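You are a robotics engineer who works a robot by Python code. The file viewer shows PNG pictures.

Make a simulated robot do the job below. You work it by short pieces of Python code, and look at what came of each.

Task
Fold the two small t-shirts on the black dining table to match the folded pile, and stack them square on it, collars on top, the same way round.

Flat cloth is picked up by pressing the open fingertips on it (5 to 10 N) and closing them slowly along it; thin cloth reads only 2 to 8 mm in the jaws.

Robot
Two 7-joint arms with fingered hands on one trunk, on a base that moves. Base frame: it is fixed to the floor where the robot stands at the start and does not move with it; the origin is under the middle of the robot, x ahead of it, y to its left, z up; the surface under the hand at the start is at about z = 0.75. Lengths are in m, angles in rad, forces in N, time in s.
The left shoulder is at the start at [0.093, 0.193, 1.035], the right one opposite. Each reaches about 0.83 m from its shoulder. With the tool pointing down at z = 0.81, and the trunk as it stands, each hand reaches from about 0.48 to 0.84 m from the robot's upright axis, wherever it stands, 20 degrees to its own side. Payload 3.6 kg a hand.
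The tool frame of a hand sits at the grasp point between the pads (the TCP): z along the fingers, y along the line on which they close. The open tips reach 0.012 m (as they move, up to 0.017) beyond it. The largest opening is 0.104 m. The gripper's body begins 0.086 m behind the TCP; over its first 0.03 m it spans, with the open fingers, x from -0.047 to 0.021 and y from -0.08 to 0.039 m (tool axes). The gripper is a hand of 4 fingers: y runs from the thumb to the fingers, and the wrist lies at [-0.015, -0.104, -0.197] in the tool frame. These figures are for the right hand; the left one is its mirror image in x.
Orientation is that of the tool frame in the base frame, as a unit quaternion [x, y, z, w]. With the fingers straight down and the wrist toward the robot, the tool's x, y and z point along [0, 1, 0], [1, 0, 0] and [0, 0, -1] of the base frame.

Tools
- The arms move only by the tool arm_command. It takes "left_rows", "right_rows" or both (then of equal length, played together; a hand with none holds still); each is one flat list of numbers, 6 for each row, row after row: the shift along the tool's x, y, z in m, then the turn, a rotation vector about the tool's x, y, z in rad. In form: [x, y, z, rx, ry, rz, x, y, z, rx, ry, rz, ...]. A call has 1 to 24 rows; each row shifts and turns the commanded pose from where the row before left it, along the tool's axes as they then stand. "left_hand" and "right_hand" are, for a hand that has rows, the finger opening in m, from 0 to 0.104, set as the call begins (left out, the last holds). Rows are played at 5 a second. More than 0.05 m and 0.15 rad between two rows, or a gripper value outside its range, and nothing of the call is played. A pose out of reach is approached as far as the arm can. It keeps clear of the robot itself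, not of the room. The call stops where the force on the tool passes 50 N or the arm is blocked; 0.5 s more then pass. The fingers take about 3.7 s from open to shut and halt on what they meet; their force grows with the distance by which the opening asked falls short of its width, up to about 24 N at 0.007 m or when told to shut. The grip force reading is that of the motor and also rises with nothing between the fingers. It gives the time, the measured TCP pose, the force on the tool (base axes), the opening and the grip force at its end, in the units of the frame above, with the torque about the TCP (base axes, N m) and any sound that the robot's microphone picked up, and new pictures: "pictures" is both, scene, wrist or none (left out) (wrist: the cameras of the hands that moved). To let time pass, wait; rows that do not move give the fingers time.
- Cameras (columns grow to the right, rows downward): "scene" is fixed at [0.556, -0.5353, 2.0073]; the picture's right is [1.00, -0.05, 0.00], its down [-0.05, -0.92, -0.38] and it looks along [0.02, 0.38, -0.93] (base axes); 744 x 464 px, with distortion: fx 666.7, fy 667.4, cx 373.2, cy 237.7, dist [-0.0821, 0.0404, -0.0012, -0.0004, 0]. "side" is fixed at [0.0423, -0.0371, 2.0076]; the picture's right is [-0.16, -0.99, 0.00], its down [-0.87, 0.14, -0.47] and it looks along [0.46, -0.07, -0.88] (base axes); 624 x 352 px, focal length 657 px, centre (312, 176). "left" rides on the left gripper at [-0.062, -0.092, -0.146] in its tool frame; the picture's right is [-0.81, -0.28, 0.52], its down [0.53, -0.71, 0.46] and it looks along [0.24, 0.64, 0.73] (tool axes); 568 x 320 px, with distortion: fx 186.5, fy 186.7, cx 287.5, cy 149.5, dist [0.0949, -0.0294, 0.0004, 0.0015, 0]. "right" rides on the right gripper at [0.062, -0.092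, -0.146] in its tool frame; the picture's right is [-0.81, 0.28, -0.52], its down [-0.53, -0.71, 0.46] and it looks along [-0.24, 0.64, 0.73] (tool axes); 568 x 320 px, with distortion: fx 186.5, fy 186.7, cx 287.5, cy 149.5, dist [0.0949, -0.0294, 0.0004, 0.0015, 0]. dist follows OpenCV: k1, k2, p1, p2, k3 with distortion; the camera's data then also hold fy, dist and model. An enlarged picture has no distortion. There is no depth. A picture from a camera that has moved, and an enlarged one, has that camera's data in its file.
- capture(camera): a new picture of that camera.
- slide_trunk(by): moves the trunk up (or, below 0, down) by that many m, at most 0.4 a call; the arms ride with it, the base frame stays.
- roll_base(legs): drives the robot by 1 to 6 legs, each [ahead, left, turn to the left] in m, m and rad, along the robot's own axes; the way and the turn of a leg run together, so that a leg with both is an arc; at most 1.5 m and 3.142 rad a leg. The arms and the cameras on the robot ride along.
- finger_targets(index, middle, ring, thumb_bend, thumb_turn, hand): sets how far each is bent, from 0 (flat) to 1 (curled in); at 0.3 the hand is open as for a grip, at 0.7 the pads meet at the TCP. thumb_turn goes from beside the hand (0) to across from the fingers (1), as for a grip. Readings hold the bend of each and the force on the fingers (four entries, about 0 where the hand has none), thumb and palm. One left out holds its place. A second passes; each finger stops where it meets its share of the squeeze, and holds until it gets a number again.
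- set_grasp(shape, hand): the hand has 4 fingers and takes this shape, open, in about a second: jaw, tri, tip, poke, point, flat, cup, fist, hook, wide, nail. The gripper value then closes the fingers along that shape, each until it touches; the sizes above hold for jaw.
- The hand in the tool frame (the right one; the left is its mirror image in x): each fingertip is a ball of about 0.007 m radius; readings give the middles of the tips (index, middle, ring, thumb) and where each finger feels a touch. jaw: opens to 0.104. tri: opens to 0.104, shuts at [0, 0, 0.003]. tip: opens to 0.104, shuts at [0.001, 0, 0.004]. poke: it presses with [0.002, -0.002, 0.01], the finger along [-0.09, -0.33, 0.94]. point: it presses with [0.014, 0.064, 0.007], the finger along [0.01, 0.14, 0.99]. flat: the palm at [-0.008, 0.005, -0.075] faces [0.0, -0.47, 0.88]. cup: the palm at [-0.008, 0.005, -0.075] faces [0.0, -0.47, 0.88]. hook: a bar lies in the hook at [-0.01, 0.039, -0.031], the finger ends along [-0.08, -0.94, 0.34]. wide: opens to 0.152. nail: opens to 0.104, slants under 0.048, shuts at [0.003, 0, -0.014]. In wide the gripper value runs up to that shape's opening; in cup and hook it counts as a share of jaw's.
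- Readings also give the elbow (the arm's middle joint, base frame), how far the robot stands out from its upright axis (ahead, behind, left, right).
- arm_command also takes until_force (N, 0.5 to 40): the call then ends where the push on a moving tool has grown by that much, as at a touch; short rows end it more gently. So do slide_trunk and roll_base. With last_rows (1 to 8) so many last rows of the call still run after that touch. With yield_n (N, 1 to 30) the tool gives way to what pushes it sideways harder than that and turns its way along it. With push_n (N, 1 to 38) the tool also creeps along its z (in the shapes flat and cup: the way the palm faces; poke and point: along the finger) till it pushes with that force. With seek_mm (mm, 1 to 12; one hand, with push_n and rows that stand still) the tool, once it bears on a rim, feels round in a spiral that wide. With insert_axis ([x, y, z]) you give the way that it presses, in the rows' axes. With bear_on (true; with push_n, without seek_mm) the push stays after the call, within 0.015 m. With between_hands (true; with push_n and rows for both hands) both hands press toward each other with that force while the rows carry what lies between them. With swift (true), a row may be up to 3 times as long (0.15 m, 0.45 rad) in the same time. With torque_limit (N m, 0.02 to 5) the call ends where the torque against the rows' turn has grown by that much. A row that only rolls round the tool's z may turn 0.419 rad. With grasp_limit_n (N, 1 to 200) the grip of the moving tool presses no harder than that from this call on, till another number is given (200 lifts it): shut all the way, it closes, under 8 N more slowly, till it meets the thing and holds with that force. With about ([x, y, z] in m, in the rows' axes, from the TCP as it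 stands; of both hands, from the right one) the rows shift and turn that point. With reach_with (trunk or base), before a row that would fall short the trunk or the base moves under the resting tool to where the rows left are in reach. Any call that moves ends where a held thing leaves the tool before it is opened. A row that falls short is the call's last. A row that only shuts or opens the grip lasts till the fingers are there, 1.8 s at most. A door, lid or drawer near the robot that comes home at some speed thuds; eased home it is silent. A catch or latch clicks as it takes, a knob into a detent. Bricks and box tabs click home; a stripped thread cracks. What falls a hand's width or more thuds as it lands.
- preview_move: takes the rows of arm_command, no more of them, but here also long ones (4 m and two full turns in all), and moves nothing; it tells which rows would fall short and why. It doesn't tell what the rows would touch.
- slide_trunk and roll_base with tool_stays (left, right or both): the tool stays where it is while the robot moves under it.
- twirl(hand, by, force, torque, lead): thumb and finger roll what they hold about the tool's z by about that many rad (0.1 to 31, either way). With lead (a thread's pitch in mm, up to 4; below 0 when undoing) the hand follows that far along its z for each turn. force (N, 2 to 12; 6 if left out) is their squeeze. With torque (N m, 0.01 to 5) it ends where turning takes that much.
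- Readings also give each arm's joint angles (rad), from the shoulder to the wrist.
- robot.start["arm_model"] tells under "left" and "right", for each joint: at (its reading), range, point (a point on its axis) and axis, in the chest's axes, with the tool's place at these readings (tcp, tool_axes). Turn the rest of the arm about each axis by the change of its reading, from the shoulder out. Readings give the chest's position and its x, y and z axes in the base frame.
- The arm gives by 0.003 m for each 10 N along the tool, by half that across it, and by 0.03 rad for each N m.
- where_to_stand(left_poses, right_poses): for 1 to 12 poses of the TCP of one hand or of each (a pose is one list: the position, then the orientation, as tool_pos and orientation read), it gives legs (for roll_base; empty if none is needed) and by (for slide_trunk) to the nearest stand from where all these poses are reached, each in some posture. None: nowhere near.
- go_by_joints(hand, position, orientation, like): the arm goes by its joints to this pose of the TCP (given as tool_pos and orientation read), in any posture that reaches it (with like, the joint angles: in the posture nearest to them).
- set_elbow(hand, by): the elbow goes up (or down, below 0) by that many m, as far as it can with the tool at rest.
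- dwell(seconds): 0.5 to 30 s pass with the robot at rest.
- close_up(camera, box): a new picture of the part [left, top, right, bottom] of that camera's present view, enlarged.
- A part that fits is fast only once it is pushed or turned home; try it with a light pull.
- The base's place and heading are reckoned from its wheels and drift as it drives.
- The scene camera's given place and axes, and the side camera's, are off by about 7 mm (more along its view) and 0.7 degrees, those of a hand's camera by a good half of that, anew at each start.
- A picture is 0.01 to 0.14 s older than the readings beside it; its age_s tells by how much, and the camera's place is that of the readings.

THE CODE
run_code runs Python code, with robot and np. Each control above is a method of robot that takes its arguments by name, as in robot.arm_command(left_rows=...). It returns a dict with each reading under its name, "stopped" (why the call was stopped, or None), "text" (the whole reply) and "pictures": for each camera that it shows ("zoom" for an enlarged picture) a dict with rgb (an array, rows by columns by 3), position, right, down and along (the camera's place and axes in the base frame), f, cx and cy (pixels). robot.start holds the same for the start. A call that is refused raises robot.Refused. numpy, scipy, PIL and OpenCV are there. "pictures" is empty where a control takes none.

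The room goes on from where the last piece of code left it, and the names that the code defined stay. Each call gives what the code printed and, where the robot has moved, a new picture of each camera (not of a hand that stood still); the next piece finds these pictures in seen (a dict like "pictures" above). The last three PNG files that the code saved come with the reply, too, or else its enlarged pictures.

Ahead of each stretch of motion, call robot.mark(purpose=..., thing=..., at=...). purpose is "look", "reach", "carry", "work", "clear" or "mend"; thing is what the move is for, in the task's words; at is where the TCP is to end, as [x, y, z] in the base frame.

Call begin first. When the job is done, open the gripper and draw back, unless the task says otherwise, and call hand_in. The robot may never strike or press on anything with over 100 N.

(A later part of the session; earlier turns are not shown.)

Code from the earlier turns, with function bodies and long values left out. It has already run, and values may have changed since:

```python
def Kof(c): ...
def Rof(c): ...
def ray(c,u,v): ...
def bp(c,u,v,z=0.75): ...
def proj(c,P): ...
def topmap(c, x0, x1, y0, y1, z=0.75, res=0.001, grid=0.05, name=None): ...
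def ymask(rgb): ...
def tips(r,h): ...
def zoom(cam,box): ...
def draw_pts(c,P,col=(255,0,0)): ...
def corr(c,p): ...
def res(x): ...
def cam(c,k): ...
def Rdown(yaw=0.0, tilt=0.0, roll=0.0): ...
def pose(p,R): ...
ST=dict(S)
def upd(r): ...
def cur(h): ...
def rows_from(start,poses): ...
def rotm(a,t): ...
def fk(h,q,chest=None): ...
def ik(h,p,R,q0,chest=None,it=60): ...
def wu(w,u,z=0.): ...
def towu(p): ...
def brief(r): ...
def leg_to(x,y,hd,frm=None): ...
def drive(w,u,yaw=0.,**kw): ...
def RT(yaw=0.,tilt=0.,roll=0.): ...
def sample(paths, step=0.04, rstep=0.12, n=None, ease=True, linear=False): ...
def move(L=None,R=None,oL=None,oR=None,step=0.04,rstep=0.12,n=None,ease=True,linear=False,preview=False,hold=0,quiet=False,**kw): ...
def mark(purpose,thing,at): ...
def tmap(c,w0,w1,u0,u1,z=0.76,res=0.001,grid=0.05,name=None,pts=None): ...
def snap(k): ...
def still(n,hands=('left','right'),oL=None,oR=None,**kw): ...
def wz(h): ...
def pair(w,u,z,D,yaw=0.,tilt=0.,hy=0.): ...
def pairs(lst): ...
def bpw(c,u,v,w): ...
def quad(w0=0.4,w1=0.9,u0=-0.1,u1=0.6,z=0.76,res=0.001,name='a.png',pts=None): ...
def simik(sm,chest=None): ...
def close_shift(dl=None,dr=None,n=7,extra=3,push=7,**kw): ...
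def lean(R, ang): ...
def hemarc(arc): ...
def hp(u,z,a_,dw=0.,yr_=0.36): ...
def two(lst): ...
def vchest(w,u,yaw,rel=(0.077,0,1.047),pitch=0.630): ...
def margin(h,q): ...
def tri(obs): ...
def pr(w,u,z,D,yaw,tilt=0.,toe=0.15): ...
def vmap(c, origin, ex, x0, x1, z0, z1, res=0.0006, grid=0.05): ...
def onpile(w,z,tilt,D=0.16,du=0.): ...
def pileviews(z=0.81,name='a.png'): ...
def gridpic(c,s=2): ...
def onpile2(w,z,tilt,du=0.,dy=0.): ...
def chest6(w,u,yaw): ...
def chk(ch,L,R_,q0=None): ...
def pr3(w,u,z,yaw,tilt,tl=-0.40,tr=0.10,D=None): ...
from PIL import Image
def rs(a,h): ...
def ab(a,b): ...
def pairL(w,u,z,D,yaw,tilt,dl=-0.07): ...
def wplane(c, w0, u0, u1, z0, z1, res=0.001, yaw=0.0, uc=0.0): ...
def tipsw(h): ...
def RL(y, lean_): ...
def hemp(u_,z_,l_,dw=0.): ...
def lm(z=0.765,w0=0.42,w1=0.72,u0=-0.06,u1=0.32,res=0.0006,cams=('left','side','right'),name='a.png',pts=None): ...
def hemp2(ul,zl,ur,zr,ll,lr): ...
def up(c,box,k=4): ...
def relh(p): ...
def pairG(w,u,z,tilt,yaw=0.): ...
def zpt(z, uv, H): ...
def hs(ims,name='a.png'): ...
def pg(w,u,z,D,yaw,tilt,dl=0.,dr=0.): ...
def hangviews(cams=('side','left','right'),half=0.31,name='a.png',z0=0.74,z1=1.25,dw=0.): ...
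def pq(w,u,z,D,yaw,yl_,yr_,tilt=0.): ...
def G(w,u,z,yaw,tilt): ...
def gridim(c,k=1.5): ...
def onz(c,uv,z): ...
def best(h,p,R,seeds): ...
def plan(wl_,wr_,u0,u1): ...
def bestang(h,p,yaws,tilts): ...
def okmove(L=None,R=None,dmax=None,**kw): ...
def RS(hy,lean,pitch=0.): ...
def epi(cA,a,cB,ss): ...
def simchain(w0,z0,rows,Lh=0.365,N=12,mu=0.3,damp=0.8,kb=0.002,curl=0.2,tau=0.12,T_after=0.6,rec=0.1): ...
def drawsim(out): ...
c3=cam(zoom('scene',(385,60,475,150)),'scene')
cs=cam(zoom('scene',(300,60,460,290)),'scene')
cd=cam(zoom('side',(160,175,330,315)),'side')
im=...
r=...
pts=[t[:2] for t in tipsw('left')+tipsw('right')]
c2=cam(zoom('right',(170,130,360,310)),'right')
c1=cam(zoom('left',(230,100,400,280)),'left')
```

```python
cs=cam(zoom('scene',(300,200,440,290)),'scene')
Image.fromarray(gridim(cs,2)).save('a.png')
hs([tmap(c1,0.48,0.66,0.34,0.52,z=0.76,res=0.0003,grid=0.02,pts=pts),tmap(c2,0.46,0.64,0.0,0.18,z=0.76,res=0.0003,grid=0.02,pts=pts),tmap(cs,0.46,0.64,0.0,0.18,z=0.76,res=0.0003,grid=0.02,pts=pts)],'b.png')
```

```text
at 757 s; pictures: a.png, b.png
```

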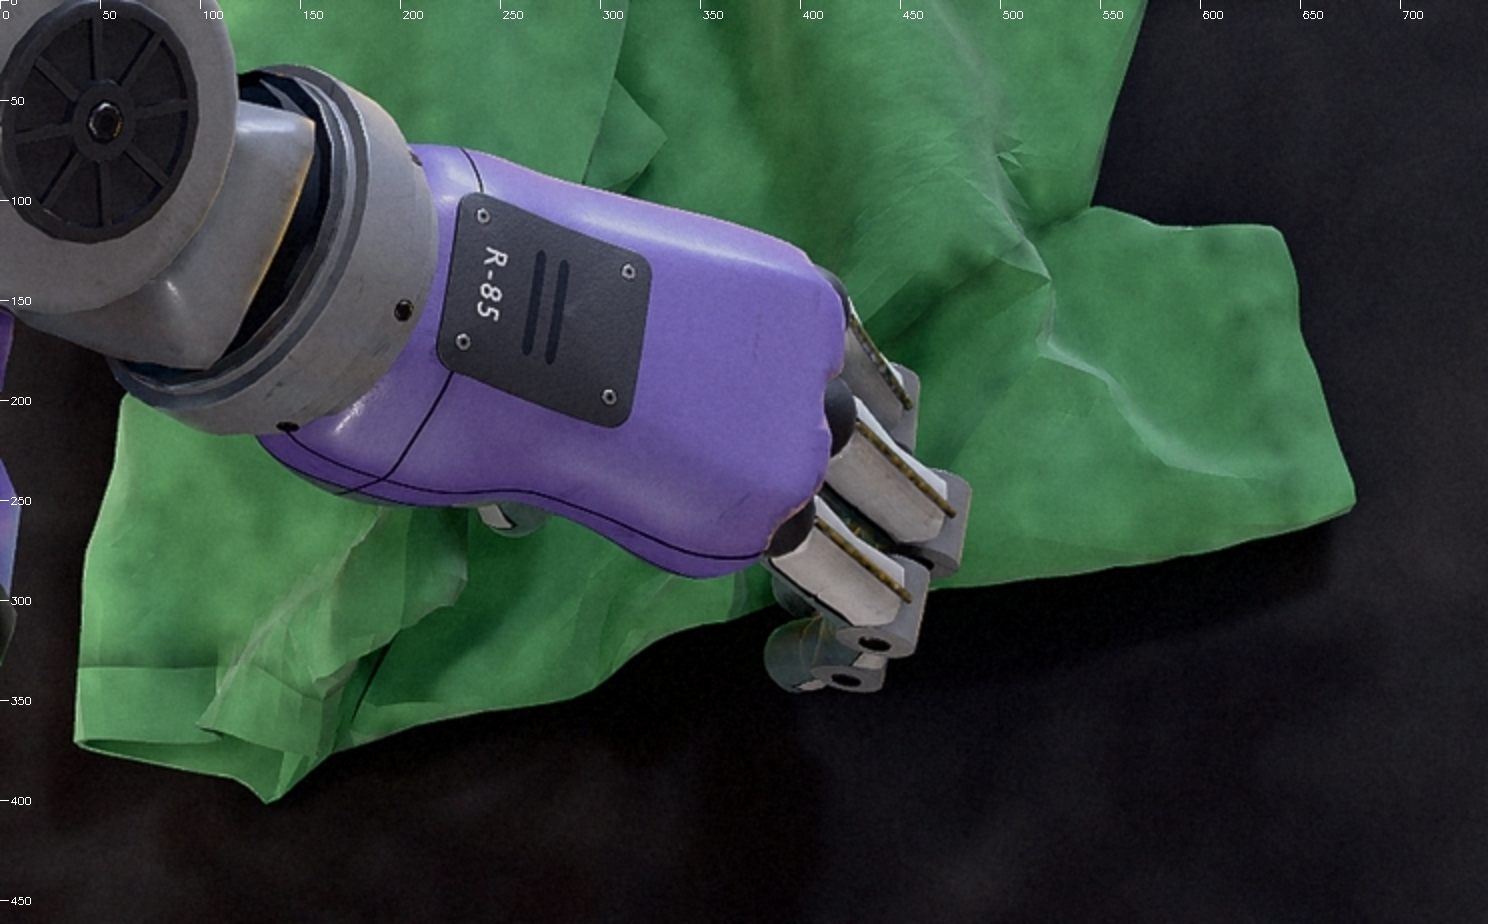

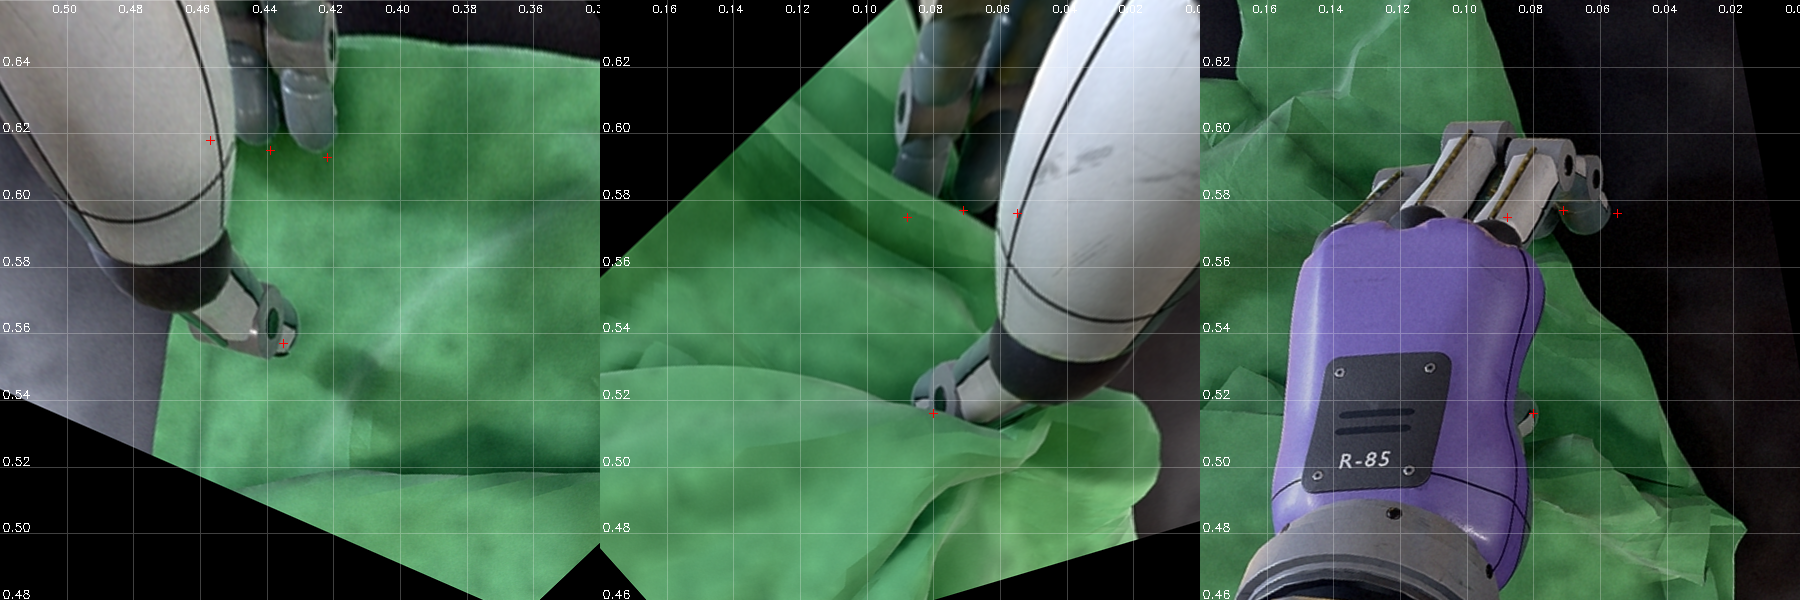

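```python
still(6,push_n=7); print(tipsw('left'),tipsw('right'))
r=still(8,oL=0,oR=0,push_n=7)
print(ST['left_fingertips'],ST['right_fingertips'])
mark('work','green t-shirt',wu(0.86,0.245,1.17))
r=okmove(L=[(wu(0.588,0.433,0.79),RT(-0.1,0.04)),(wu(0.595,0.44,0.84),RT(-0.09,0.1))],R=[(wu(0.549,0.08,0.79),RT(0.02,0.04)),(wu(0.565,0.072,0.84),RT(0.02,0.1))],step=0.025)
c2=cam(zoom('right',(150,110,380,320)),'right'); c1=cam(zoom('left',(210,100,420,320)),'left')
Image.fromarray(np.hstack([gridim(c1,1.6),gridim(c2,1.6)])).save('a.png')
```

```text
stopped: None | t 757.9 | base [0.1256, 0.2144, -0.235] | chest [0.1903, 0.2, 1.1045]
  left wu [0.5854 0.4306] z 0.7643 yawT -0.10 F [0.0, 0.0, 7.6] open 0.0413 grip 0.0 ff [0.0, 0.0, 0.0, 0.0, 0.1, 0.0] q [1.84, 1.05, -1.69, 2.09, 0.58, -1.02, 1.25]
  right wu [0.5466 0.0824] z 0.7645 yawT 0.02 F [0.1, 0.3, 8.2] open 0.0437 grip 0.0 ff [0.0, 0.0, 0.0, 0.0, 0.0, 0.0] q [1.37, 0.96, -1.2, 2.25, 0.43, -1.35, 1.23]
[[0.612, 0.421, 0.761], [0.615, 0.438, 0.762], [0.617, 0.456, 0.765], [0.557, 0.435, 0.761]] [[0.575, 0.089, 0.761], [0.576, 0.072, 0.761], [0.575, 0.056, 0.766], [0.516, 0.082, 0.761]]
stopped: None | t 761.7 | base [0.1256, 0.2144, -0.237] | chest [0.1905, 0.2001, 1.1043]
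  left wu [0.5856 0.4309] z 0.7639 yawT -0.10 F [-0.1, 1.3, 6.8] open 0.0 grip 23.4 ff [0.1, 0.0, 0.0, 0.0, 0.0, 0.0] q [1.84, 1.06, -1.68, 2.09, 0.58, -1.02, 1.25]
  right wu [0.5466 0.0821] z 0.7642 yawT 0.02 F [0.1, 0.5, 6.6] open 0.0 grip 24.9 ff [0.0, 0.0, 0.1, 0.1, 0.0, 0.0] q [1.37, 0.96, -1.2, 2.25, 0.43, -1.35, 1.23]
[[-0.0043, 0.0036, 0.0042], [0.0088, 0.0027, 0.0044], [0.0275, -0.0009, 0.0013], [0.0011, -0.0115, 0.0018]] [[0.0075, 0.0021, 0.004], [-0.012, 0.0028, 0.0041], [-0.0276, 0.0004, 0.0011], [-0.0011, -0.0117, 0.0038]]
stopped: None | t 763.0 | base [0.1256, 0.2144, -0.237] | chest [0.1912, 0.1998, 1.1042]
  left wu [0.5949 0.4402] z 0.8363 yawT -0.09 F [0.0, -0.7, 0.1] open 0.0 grip 24.1 ff [0.0, 0.0, 0.0, 0.1, 0.1, 0.0] q [1.94, 1.13, -1.59, 2.19, 0.7, -1.09, 1.19]
  right wu [0.5657 0.0716] z 0.8367 yawT 0.02 F [0.6, 1.0, 0.0] open 0.0 grip 24.1 ff [0.0, 0.0, 0.1, 0.0, 0.0, 0.0] q [1.48, 1.0, -1.08, 2.31, 0.57, -1.43, 1.17]
at 764 s; pictures: scene, right, left, side, a.png
```

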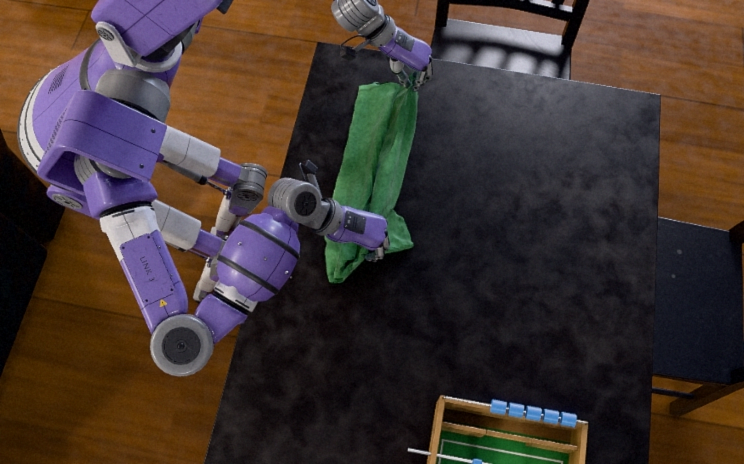

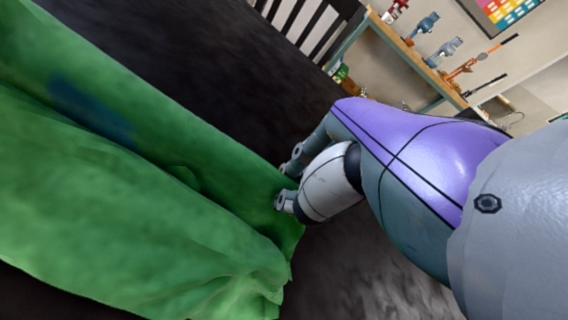

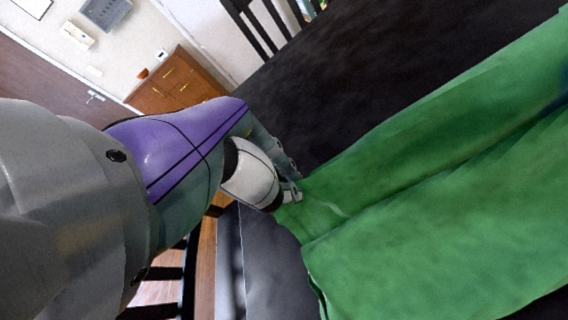

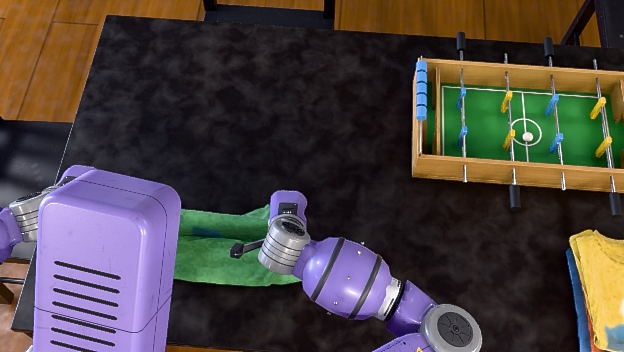

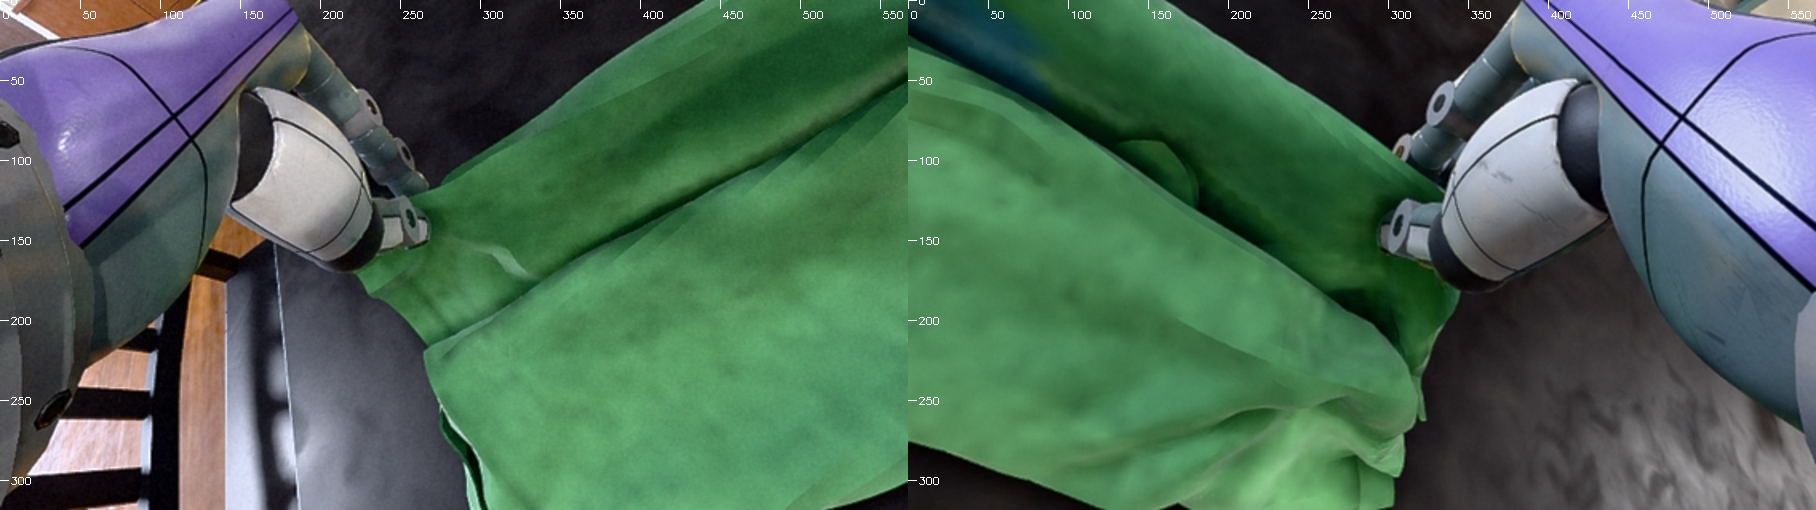

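```python
r=okmove(**two([pairL(*x) for x in[(0.60,0.255,0.92,0.373,-0.06,.18),(0.66,0.252,1.05,0.376,-0.03,.33),(0.76,0.25,1.17,0.378,0.0,.52)]]),dmax=0.38)
hangviews(name='a.png')
```

```text
stopped: None | t 766.4 | base [0.1256, 0.2144, -0.235] | chest [0.1909, 0.1999, 1.1062]
  left wu [0.7608 0.44  ] z 1.1703 yawT -0.07 F [-0.1, -0.9, -0.1] open 0.0 grip 24.0 ff [0.1, 0.0, 0.1, 0.0, 0.0, 0.0] q [2.41, 0.82, -1.33, 1.58, 1.0, -1.11, 0.78]
  right wu [0.7607 0.0616] z 1.1699 yawT 0.00 F [0.8, 1.1, -0.3] open 0.0 grip 24.3 ff [0.0, 0.0, 0.1, 0.0, 0.1, 0.1] q [2.13, 0.64, -0.9, 1.6, 0.72, -1.4, 0.71]
at 769 s; pictures: scene, right, left, side, a.png
```

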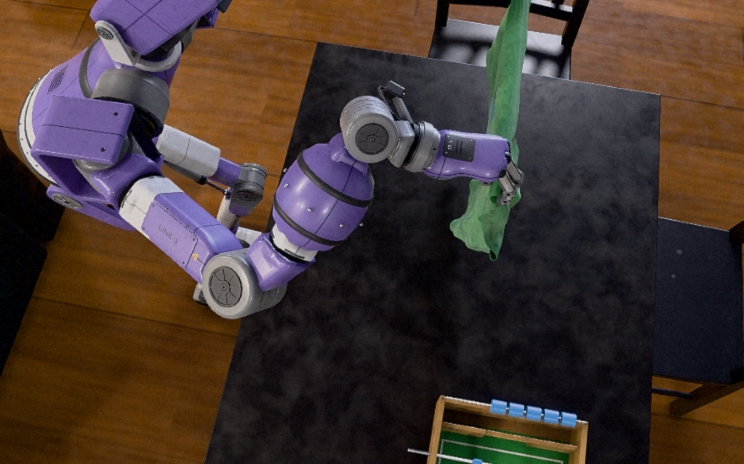

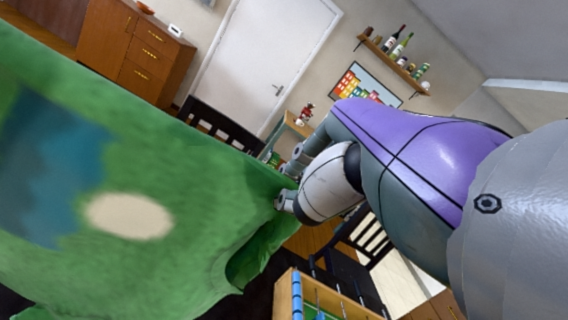

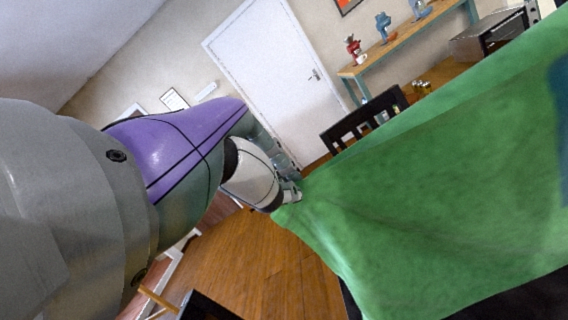

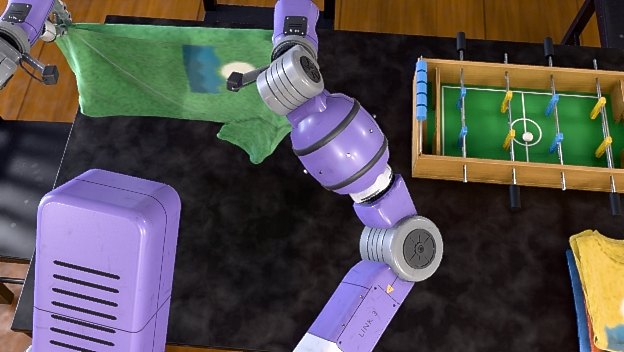

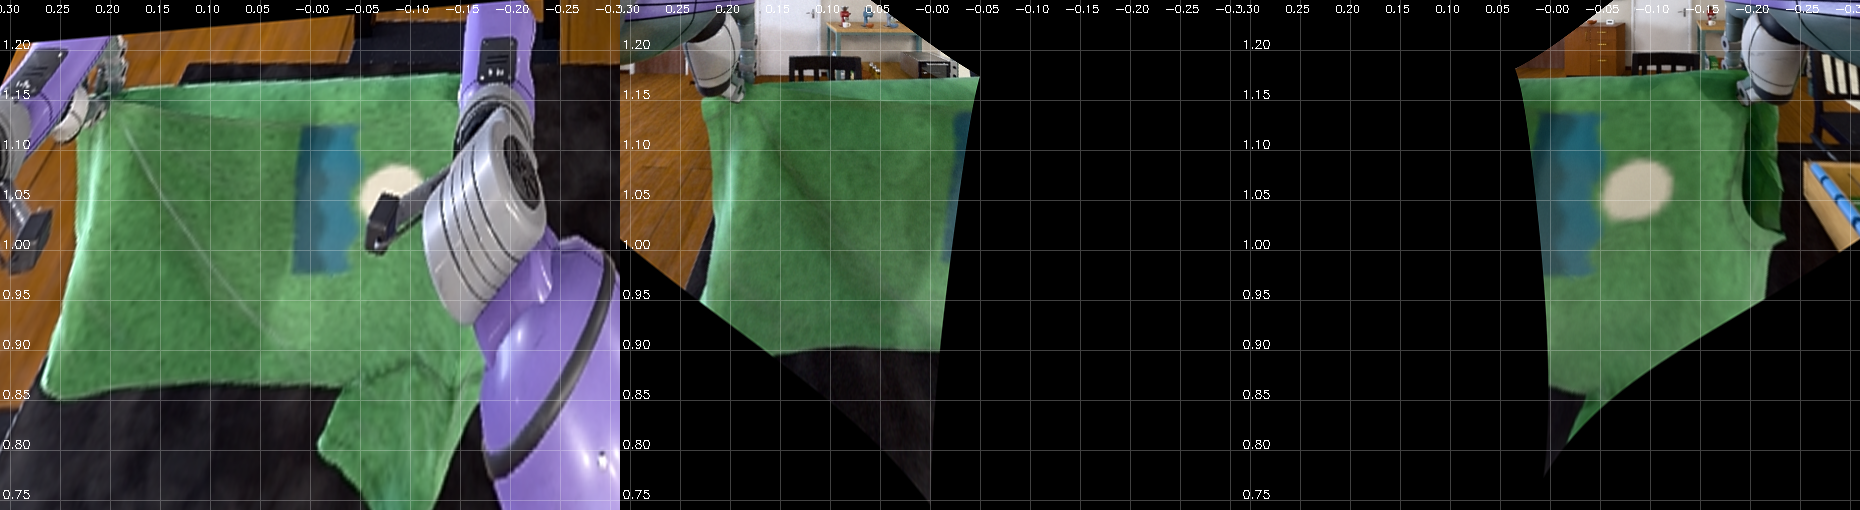

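```python
c1=cam(zoom('scene',(420,150,560,280)),'scene'); c2=cam(zoom('side',(190,90,320,175)),'side'); c3=cam(zoom('scene',(440,0,580,160)),'scene')
Image.fromarray(gridim(c1,2)).save('a.png'); Image.fromarray(gridim(c2,2)).save('b.png'); Image.fromarray(gridim(c3,2)).save('c.png')
```

```text
at 769 s; pictures: a.png, b.png, c.png
```

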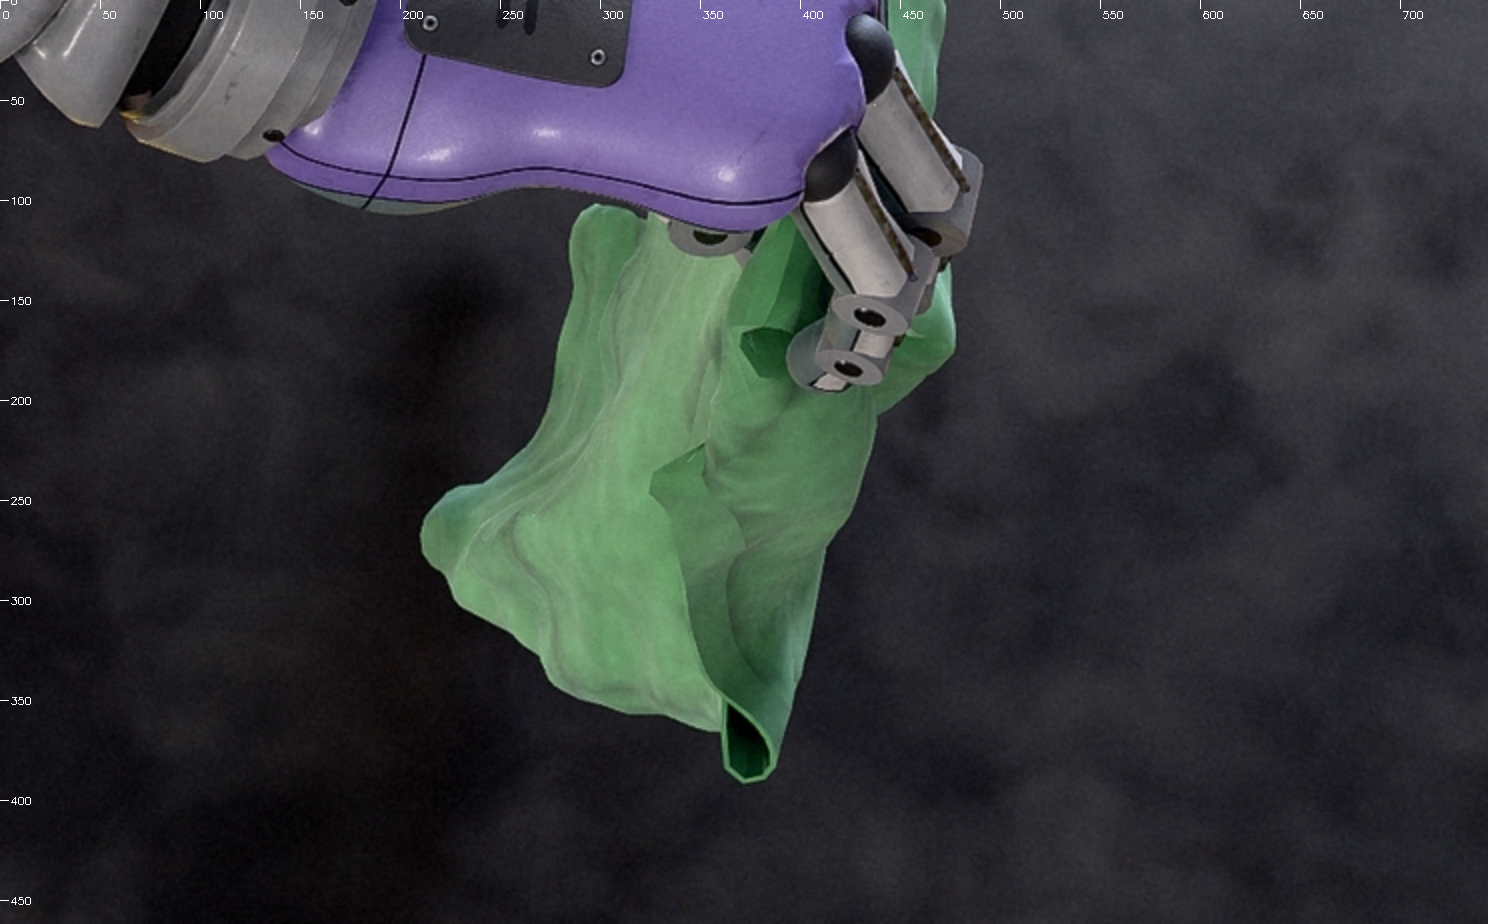

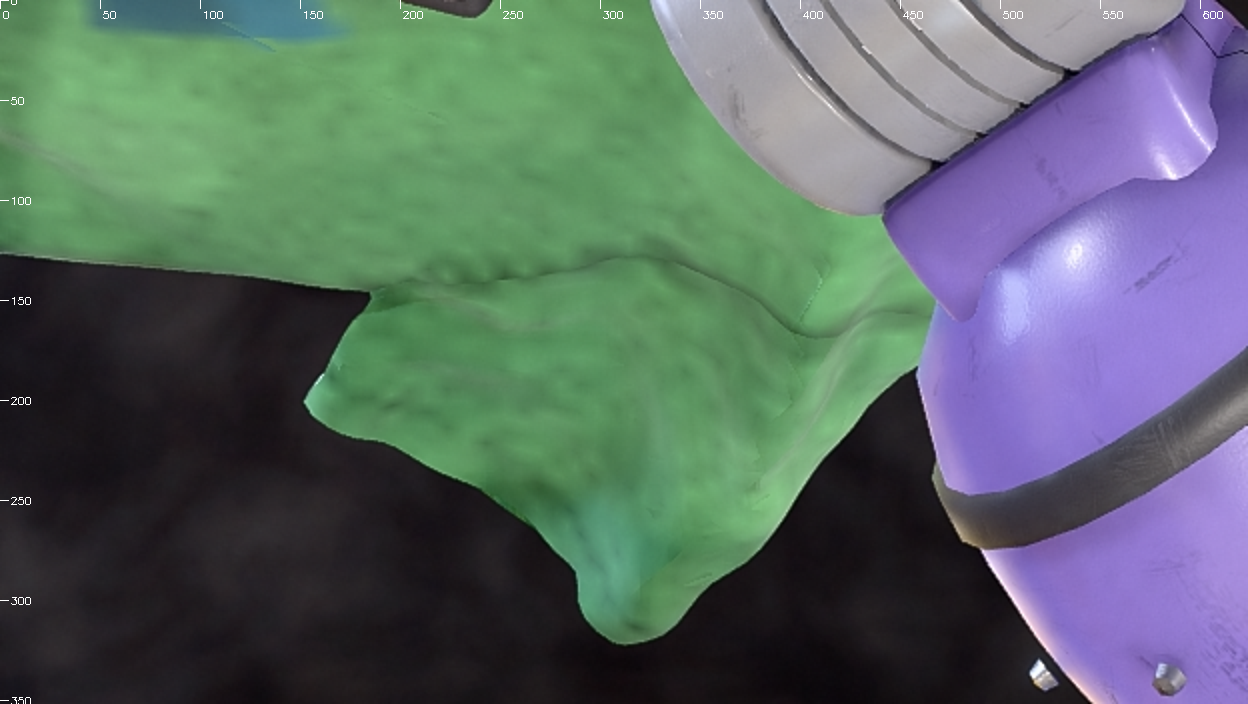

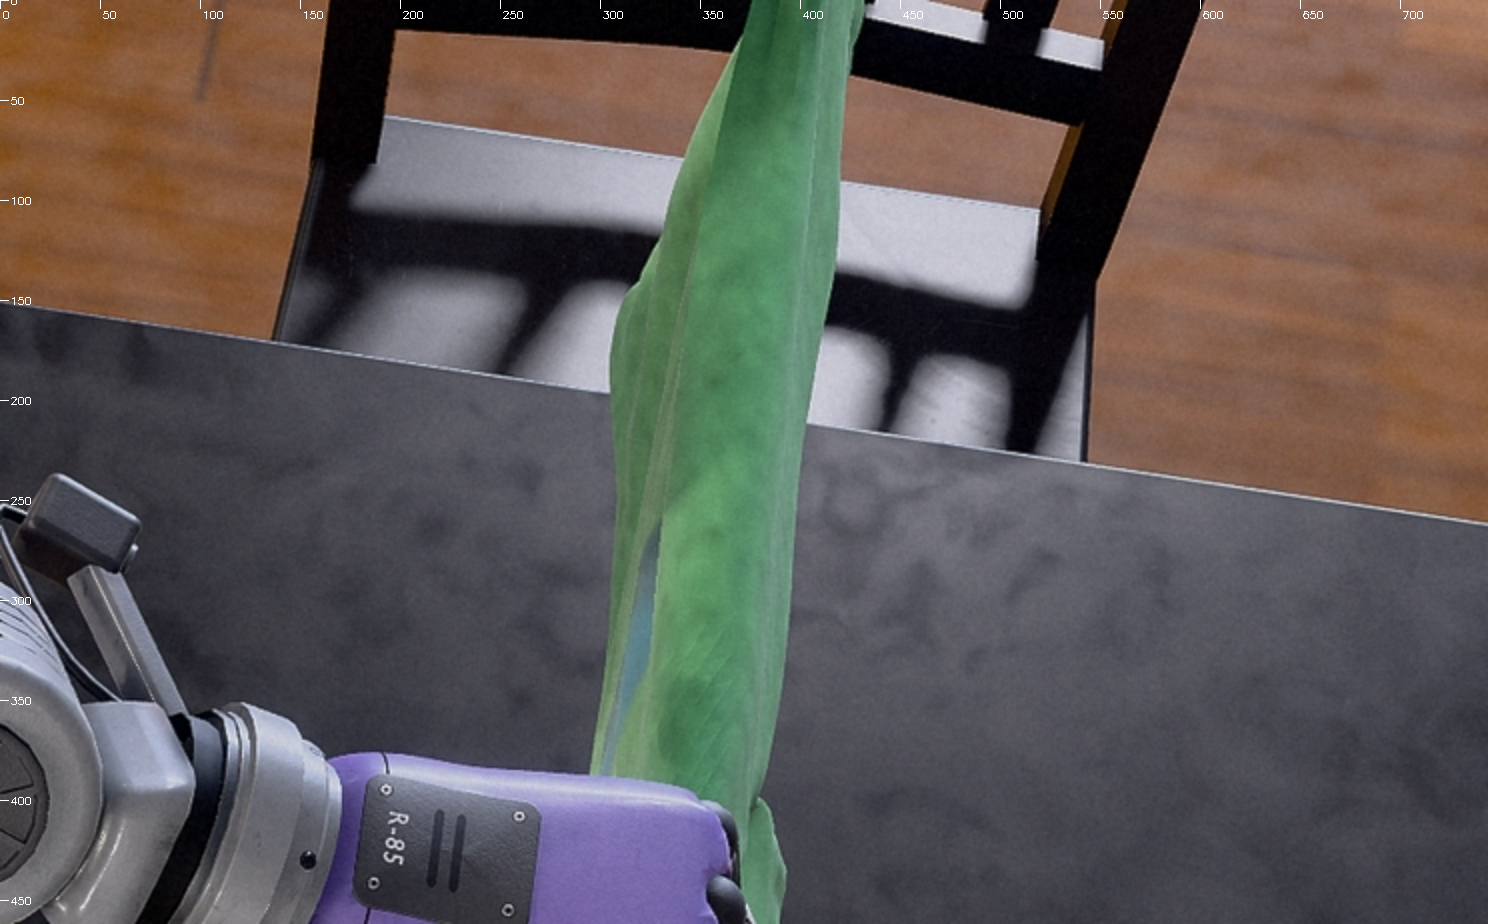

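```python
print(tri([(c1,(211,268)),(c2,(312,321))]), tri([(c1,(290,108)),(c2,(153,200))]), tri([(c1,(278,342)),(c2,(385,270))]))
sd=snap('side'); sc=snap('scene')
print(tri([(c3,(310,150)),(sd,(81,114))]))
print(epi(c2,(312,321),c1,[1.25,1.3,1.33,1.36,1.39]))
```

```text
(array([0.7   , 0.1493, 0.813 ]), array([0.9, 1.2])) (array([0.7272, 0.2251, 0.8728]), array([3.5, 4.1])) (array([0.743 , 0.1189, 0.7954]), array([0.6, 0.5]))
(array([0.7285, 0.488 , 0.9292]), array([0.3, 0. ]))
[([0.644, 0.135, 0.917], [118.0, 194.0]), ([0.668, 0.141, 0.873], [159.0, 226.0]), ([0.682, 0.145, 0.847], [183.0, 244.0]), ([0.696, 0.149, 0.821], [206.0, 261.0]), ([0.71, 0.152, 0.795], [227.0, 278.0])]
at 769 s; pictures: none, as the robot has not moved
```

```python
def edgetri(cA,pa,cB,pb,n=200):
    pb=np.array(pb,float); s=np.r_[0,np.cumsum(np.linalg.norm(np.diff(pb,axis=0),axis=1))]; t=np.linspace(0,s[-1],n); Q=np.stack([np.interp(t,s,pb[:,k]) for k in(0,1)],1)
    for a in pa:
        res=[tri([(cA,a),(cB,tuple(q))]) for q in Q]; e=np.array([r[1].sum() for r in res])
        idx=[i for i in range(n) if e[i]<4 and (i==0 or e[i]<=e[i-1]) and (i==n-1 or e[i]<=e[i+1])]
        print(a,[(Q[i].round(0).tolist(),res[i][0].tolist()) for i in idx])
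eb=[(460,182),(435,203),(410,232),(385,270),(355,292),(335,315),(312,321),(290,305),(288,285),(265,262),(240,243),(195,221),(165,215),(153,200),(186,147)]
edgetri(c1,[(358,365),(320,356),(278,342),(255,317),(230,302),(211,268),(225,245),(250,235),(273,205),(283,160),(290,108)],c2,eb)
```

```text
(358, 365) [([302.0, 314.0], [0.8055, 0.183, 0.627])]
(320, 356) [([321.0, 319.0], [0.7772, 0.1648, 0.675])]
(278, 342) [([454.0, 187.0], [0.7369, 0.0792, 0.8913]), ([390.0, 262.0], [0.7425, 0.1152, 0.8048]), ([389.0, 264.0], [0.7426, 0.1161, 0.8025]), ([381.0, 273.0], [0.7434, 0.1208, 0.7913])]
(255, 317) [([434.0, 204.0], [0.7229, 0.0876, 0.8976]), ([431.0, 208.0], [0.7232, 0.0893, 0.8937]), ([429.0, 209.0], [0.7233, 0.0902, 0.8917]), ([428.0, 211.0], [0.7234, 0.091, 0.8897]), ([426.0, 213.0], [0.7235, 0.0919, 0.8877]), ([425.0, 215.0], [0.7236, 0.0927, 0.8857]), ([423.0, 217.0], [0.7237, 0.0936, 0.8837]), ([420.0, 220.0], [0.7239, 0.0953, 0.8797]), ([418.0, 222.0], [0.724, 0.0962, 0.8777]), ([417.0, 224.0], [0.7241, 0.097, 0.8757]), ([415.0, 226.0], [0.7242, 0.0979, 0.8736]), ([414.0, 228.0], [0.7243, 0.0988, 0.8716]), ([412.0, 230.0], [0.7244, 0.0996, 0.8696]), ([411.0, 231.0], [0.7246, 0.1005, 0.8675]), ([360.0, 288.0], [0.7283, 0.1297, 0.8]), ([353.0, 295.0], [0.729, 0.1337, 0.7913]), ([351.0, 297.0], [0.7291, 0.1347, 0.789]), ([349.0, 298.0], [0.7292, 0.1357, 0.7867]), ([346.0, 302.0], [0.7295, 0.1377, 0.7821]), ([345.0, 304.0], [0.7296, 0.1387, 0.7798]), ([342.0, 308.0], [0.7298, 0.1406, 0.7752]), ([340.0, 309.0], [0.73, 0.1416, 0.7729]), ([338.0, 311.0], [0.7301, 0.1426, 0.7705]), ([337.0, 313.0], [0.7302, 0.1436, 0.7682]), ([335.0, 315.0], [0.7303, 0.1446, 0.7659])]
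(230, 302) [([443.0, 196.0], [0.7082, 0.0803, 0.9291]), ([433.0, 206.0], [0.7089, 0.0855, 0.9182]), ([431.0, 208.0], [0.7089, 0.0863, 0.9163]), ([429.0, 209.0], [0.709, 0.0871, 0.9144]), ([428.0, 211.0], [0.7091, 0.088, 0.9125]), ([426.0, 213.0], [0.7092, 0.0888, 0.9106]), ([425.0, 215.0], [0.7093, 0.0896, 0.9086]), ([423.0, 217.0], [0.7093, 0.0905, 0.9067]), ([422.0, 219.0], [0.7094, 0.0913, 0.9048]), ([420.0, 220.0], [0.7095, 0.0921, 0.9029]), ([418.0, 222.0], [0.7096, 0.093, 0.9009]), ([415.0, 226.0], [0.7097, 0.0947, 0.8971]), ([414.0, 228.0], [0.7098, 0.0955, 0.8951]), ([401.0, 245.0], [0.7103, 0.1028, 0.8772]), ([400.0, 248.0], [0.7104, 0.1036, 0.8752]), ([374.0, 278.0], [0.7118, 0.1185, 0.8407])]
(211, 268) [([317.0, 320.0], [0.6996, 0.1472, 0.8162])]
(225, 245) [([290.0, 305.0], [0.7051, 0.1609, 0.8194])]
(250, 235) [([280.0, 277.0], [0.7176, 0.167, 0.8247])]
(273, 205) [([249.0, 250.0], [0.7271, 0.1831, 0.8333])]
(283, 160) [([207.0, 227.0], [0.7279, 0.2023, 0.8515])]
(290, 108) [([158.0, 206.0], [0.7264, 0.2243, 0.8709])]
at 769 s; pictures: none, as the robot has not moved
```

```python
A=np.array([(.06,-.005),(.065,-.012),(-.005,-.018),(-.07,-.04),(-.07,-.06),(-.06,-.06),(-.05,-.055),(-.045,-.05),(-.035,-.045),(-.025,-.03),(-.012,-.02)])
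B=np.array([(.04,-.005),(.048,-.008),(.04,-.01),(-.02,-.014),(-.045,-.02),(-.04,-.028),(-.037,-.033),(-.035,-.035),(-.035,-.035),(-.034,-.035),(-.033,-.036),(-.03,-.037),(-.028,-.037),(-.024,-.035),(-.015,-.025)])
C=np.array([(.05,-.005),(.075,-.01),(-.02,-.012),(-.075,-.05),(-.06,-.07),(-.05,-.06),(-.045,-.05),(-.04,-.045),(-.035,-.04),(-.03,-.035),(-.018,-.018)])
ims=[]
for rows in(A,B,C):
    row=[]
    for kw in(dict(curl=0.1,kb=0.006),dict(damp=3,curl=0.15,kb=0.006),dict(tau=0.16,curl=0.15,kb=0.006),dict(kb=0.02,curl=0.15)):
        o,td=simchain(0.76,1.17,rows,Lh=0.357,**kw); print(td,end=' '); row.append(drawsim(o))
    print(rows.sum(0)+[0.76,1.17]); ims.append(np.hstack(row))
Image.fromarray(np.vstack(ims)).save('a.png')
```

```text
(0.95, 0.35, 0.915) (0.89, 0.03, 0.856) (0.95, 0.18, 0.881) (0.92, 0.26, 0.899) [0.513 0.775]
(1.18, 0.09, 0.845) (1.17, 0.03, 0.83) (1.23, -0.03, 0.811) (1.17, -0.01, 0.822) [0.512 0.777]
(0.95, 0.38, 0.903) (0.9, 0.09, 0.849) (0.96, 0.22, 0.869) (0.92, 0.27, 0.886) [0.512 0.775]
at 769 s; pictures: a.png
```

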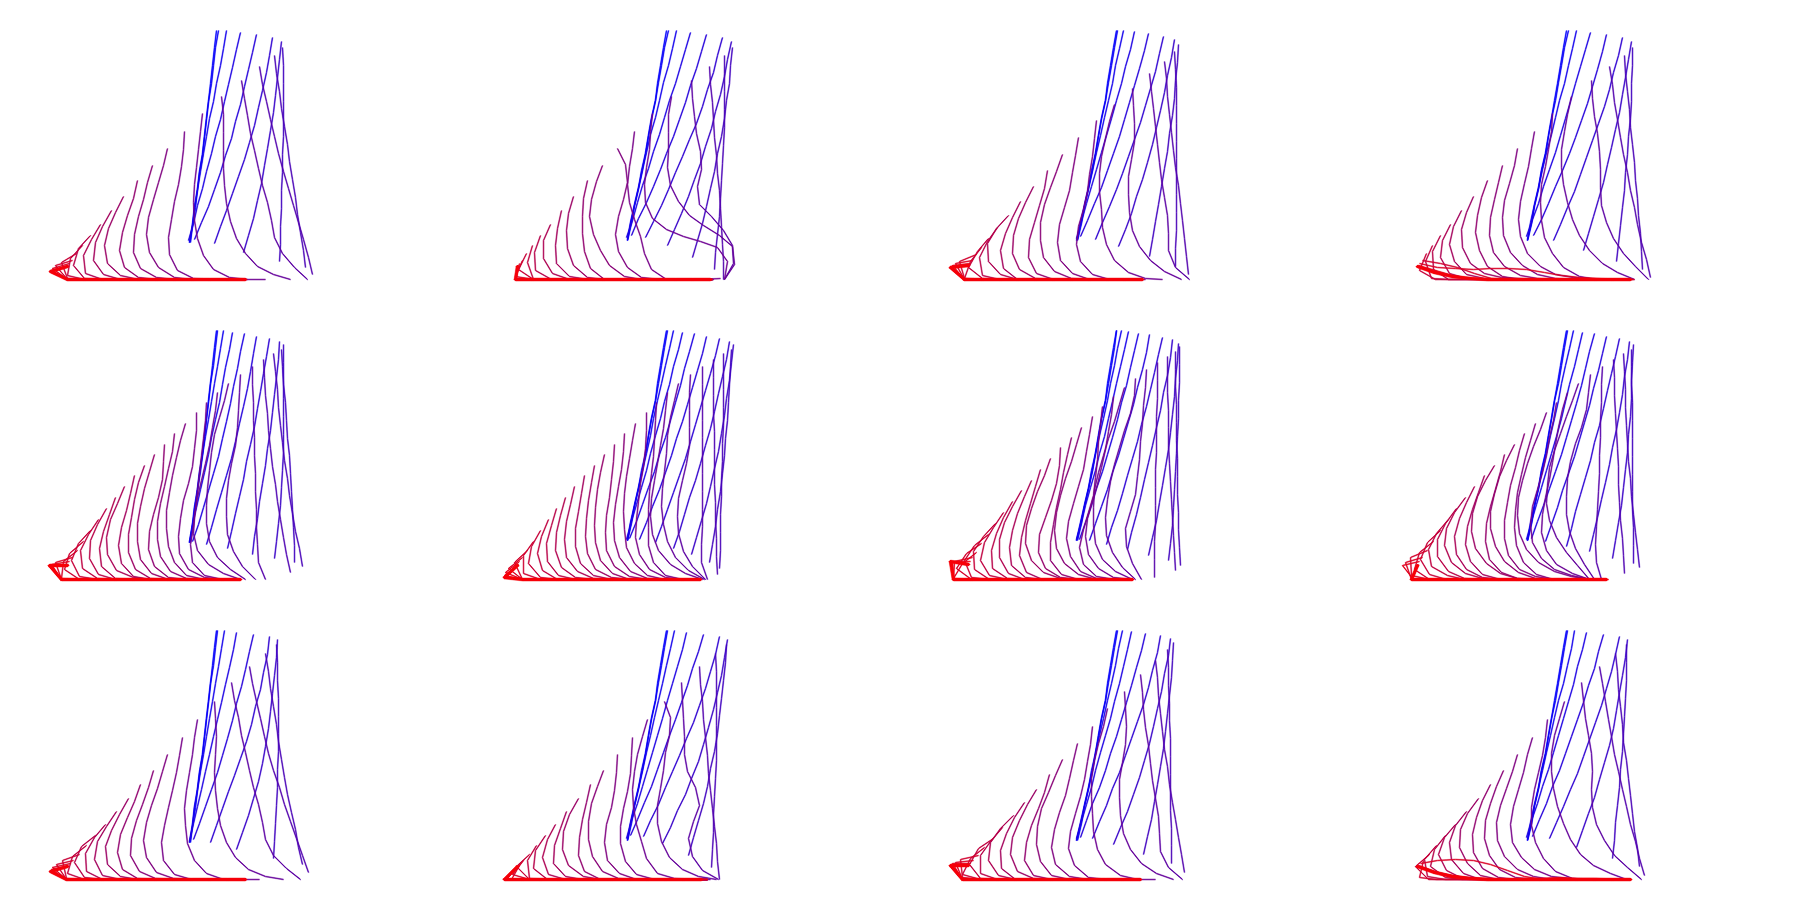

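```python
mark('work','green t-shirt',wu(0.512,0.25,0.773))
cw=np.cumsum(C[:7],0)+[0.7607,1.17]; tl=[.59,.69,.67,.55,.42,.32,.24]
ps=[pairL(w_,0.25,z_,0.377,0.0,t) for (w_,z_),t in zip(cw,tl)]
rl=rows_from(cur('left'),[p[0] for p in ps]); rr=rows_from(cur('right'),[p[1] for p in ps])
pv=robot.preview_move(left_rows=rl,right_rows=rr); print([l for l in pv['text'].split('\n') if 'fingertips' not in l])
if 'every row is in reach' in pv['text']:
    r=upd(robot.arm_command(left_rows=rl,right_rows=rr,swift=True)); brief(r)
    quad(0.5,1.1,-0.12,0.6,res=0.001)
```

```text
['every row is in reach']
stopped: None | t 771.0 | base [0.1256, 0.2144, -0.235] | chest [0.1913, 0.1998, 1.1042]
  left wu [0.6353 0.4391] z 0.9132 yawT -0.06 F [-0.4, -0.9, -0.4] open 0.0 grip 24.1 ff [0.0, 0.0, 0.0, 0.0, 0.1, 0.1] q [2.05, 1.11, -1.51, 2.16, 0.72, -1.13, 1.18]
  right wu [0.6359 0.061 ] z 0.9127 yawT -0.00 F [0.6, 0.9, -0.3] open 0.0 grip 24.1 ff [0.1, 0.0, 0.1, 0.1, 0.1, 0.0] q [1.62, 0.95, -1.0, 2.17, 0.6, -1.41, 1.07]
at 773 s; pictures: scene, right, left, side, a.png
```

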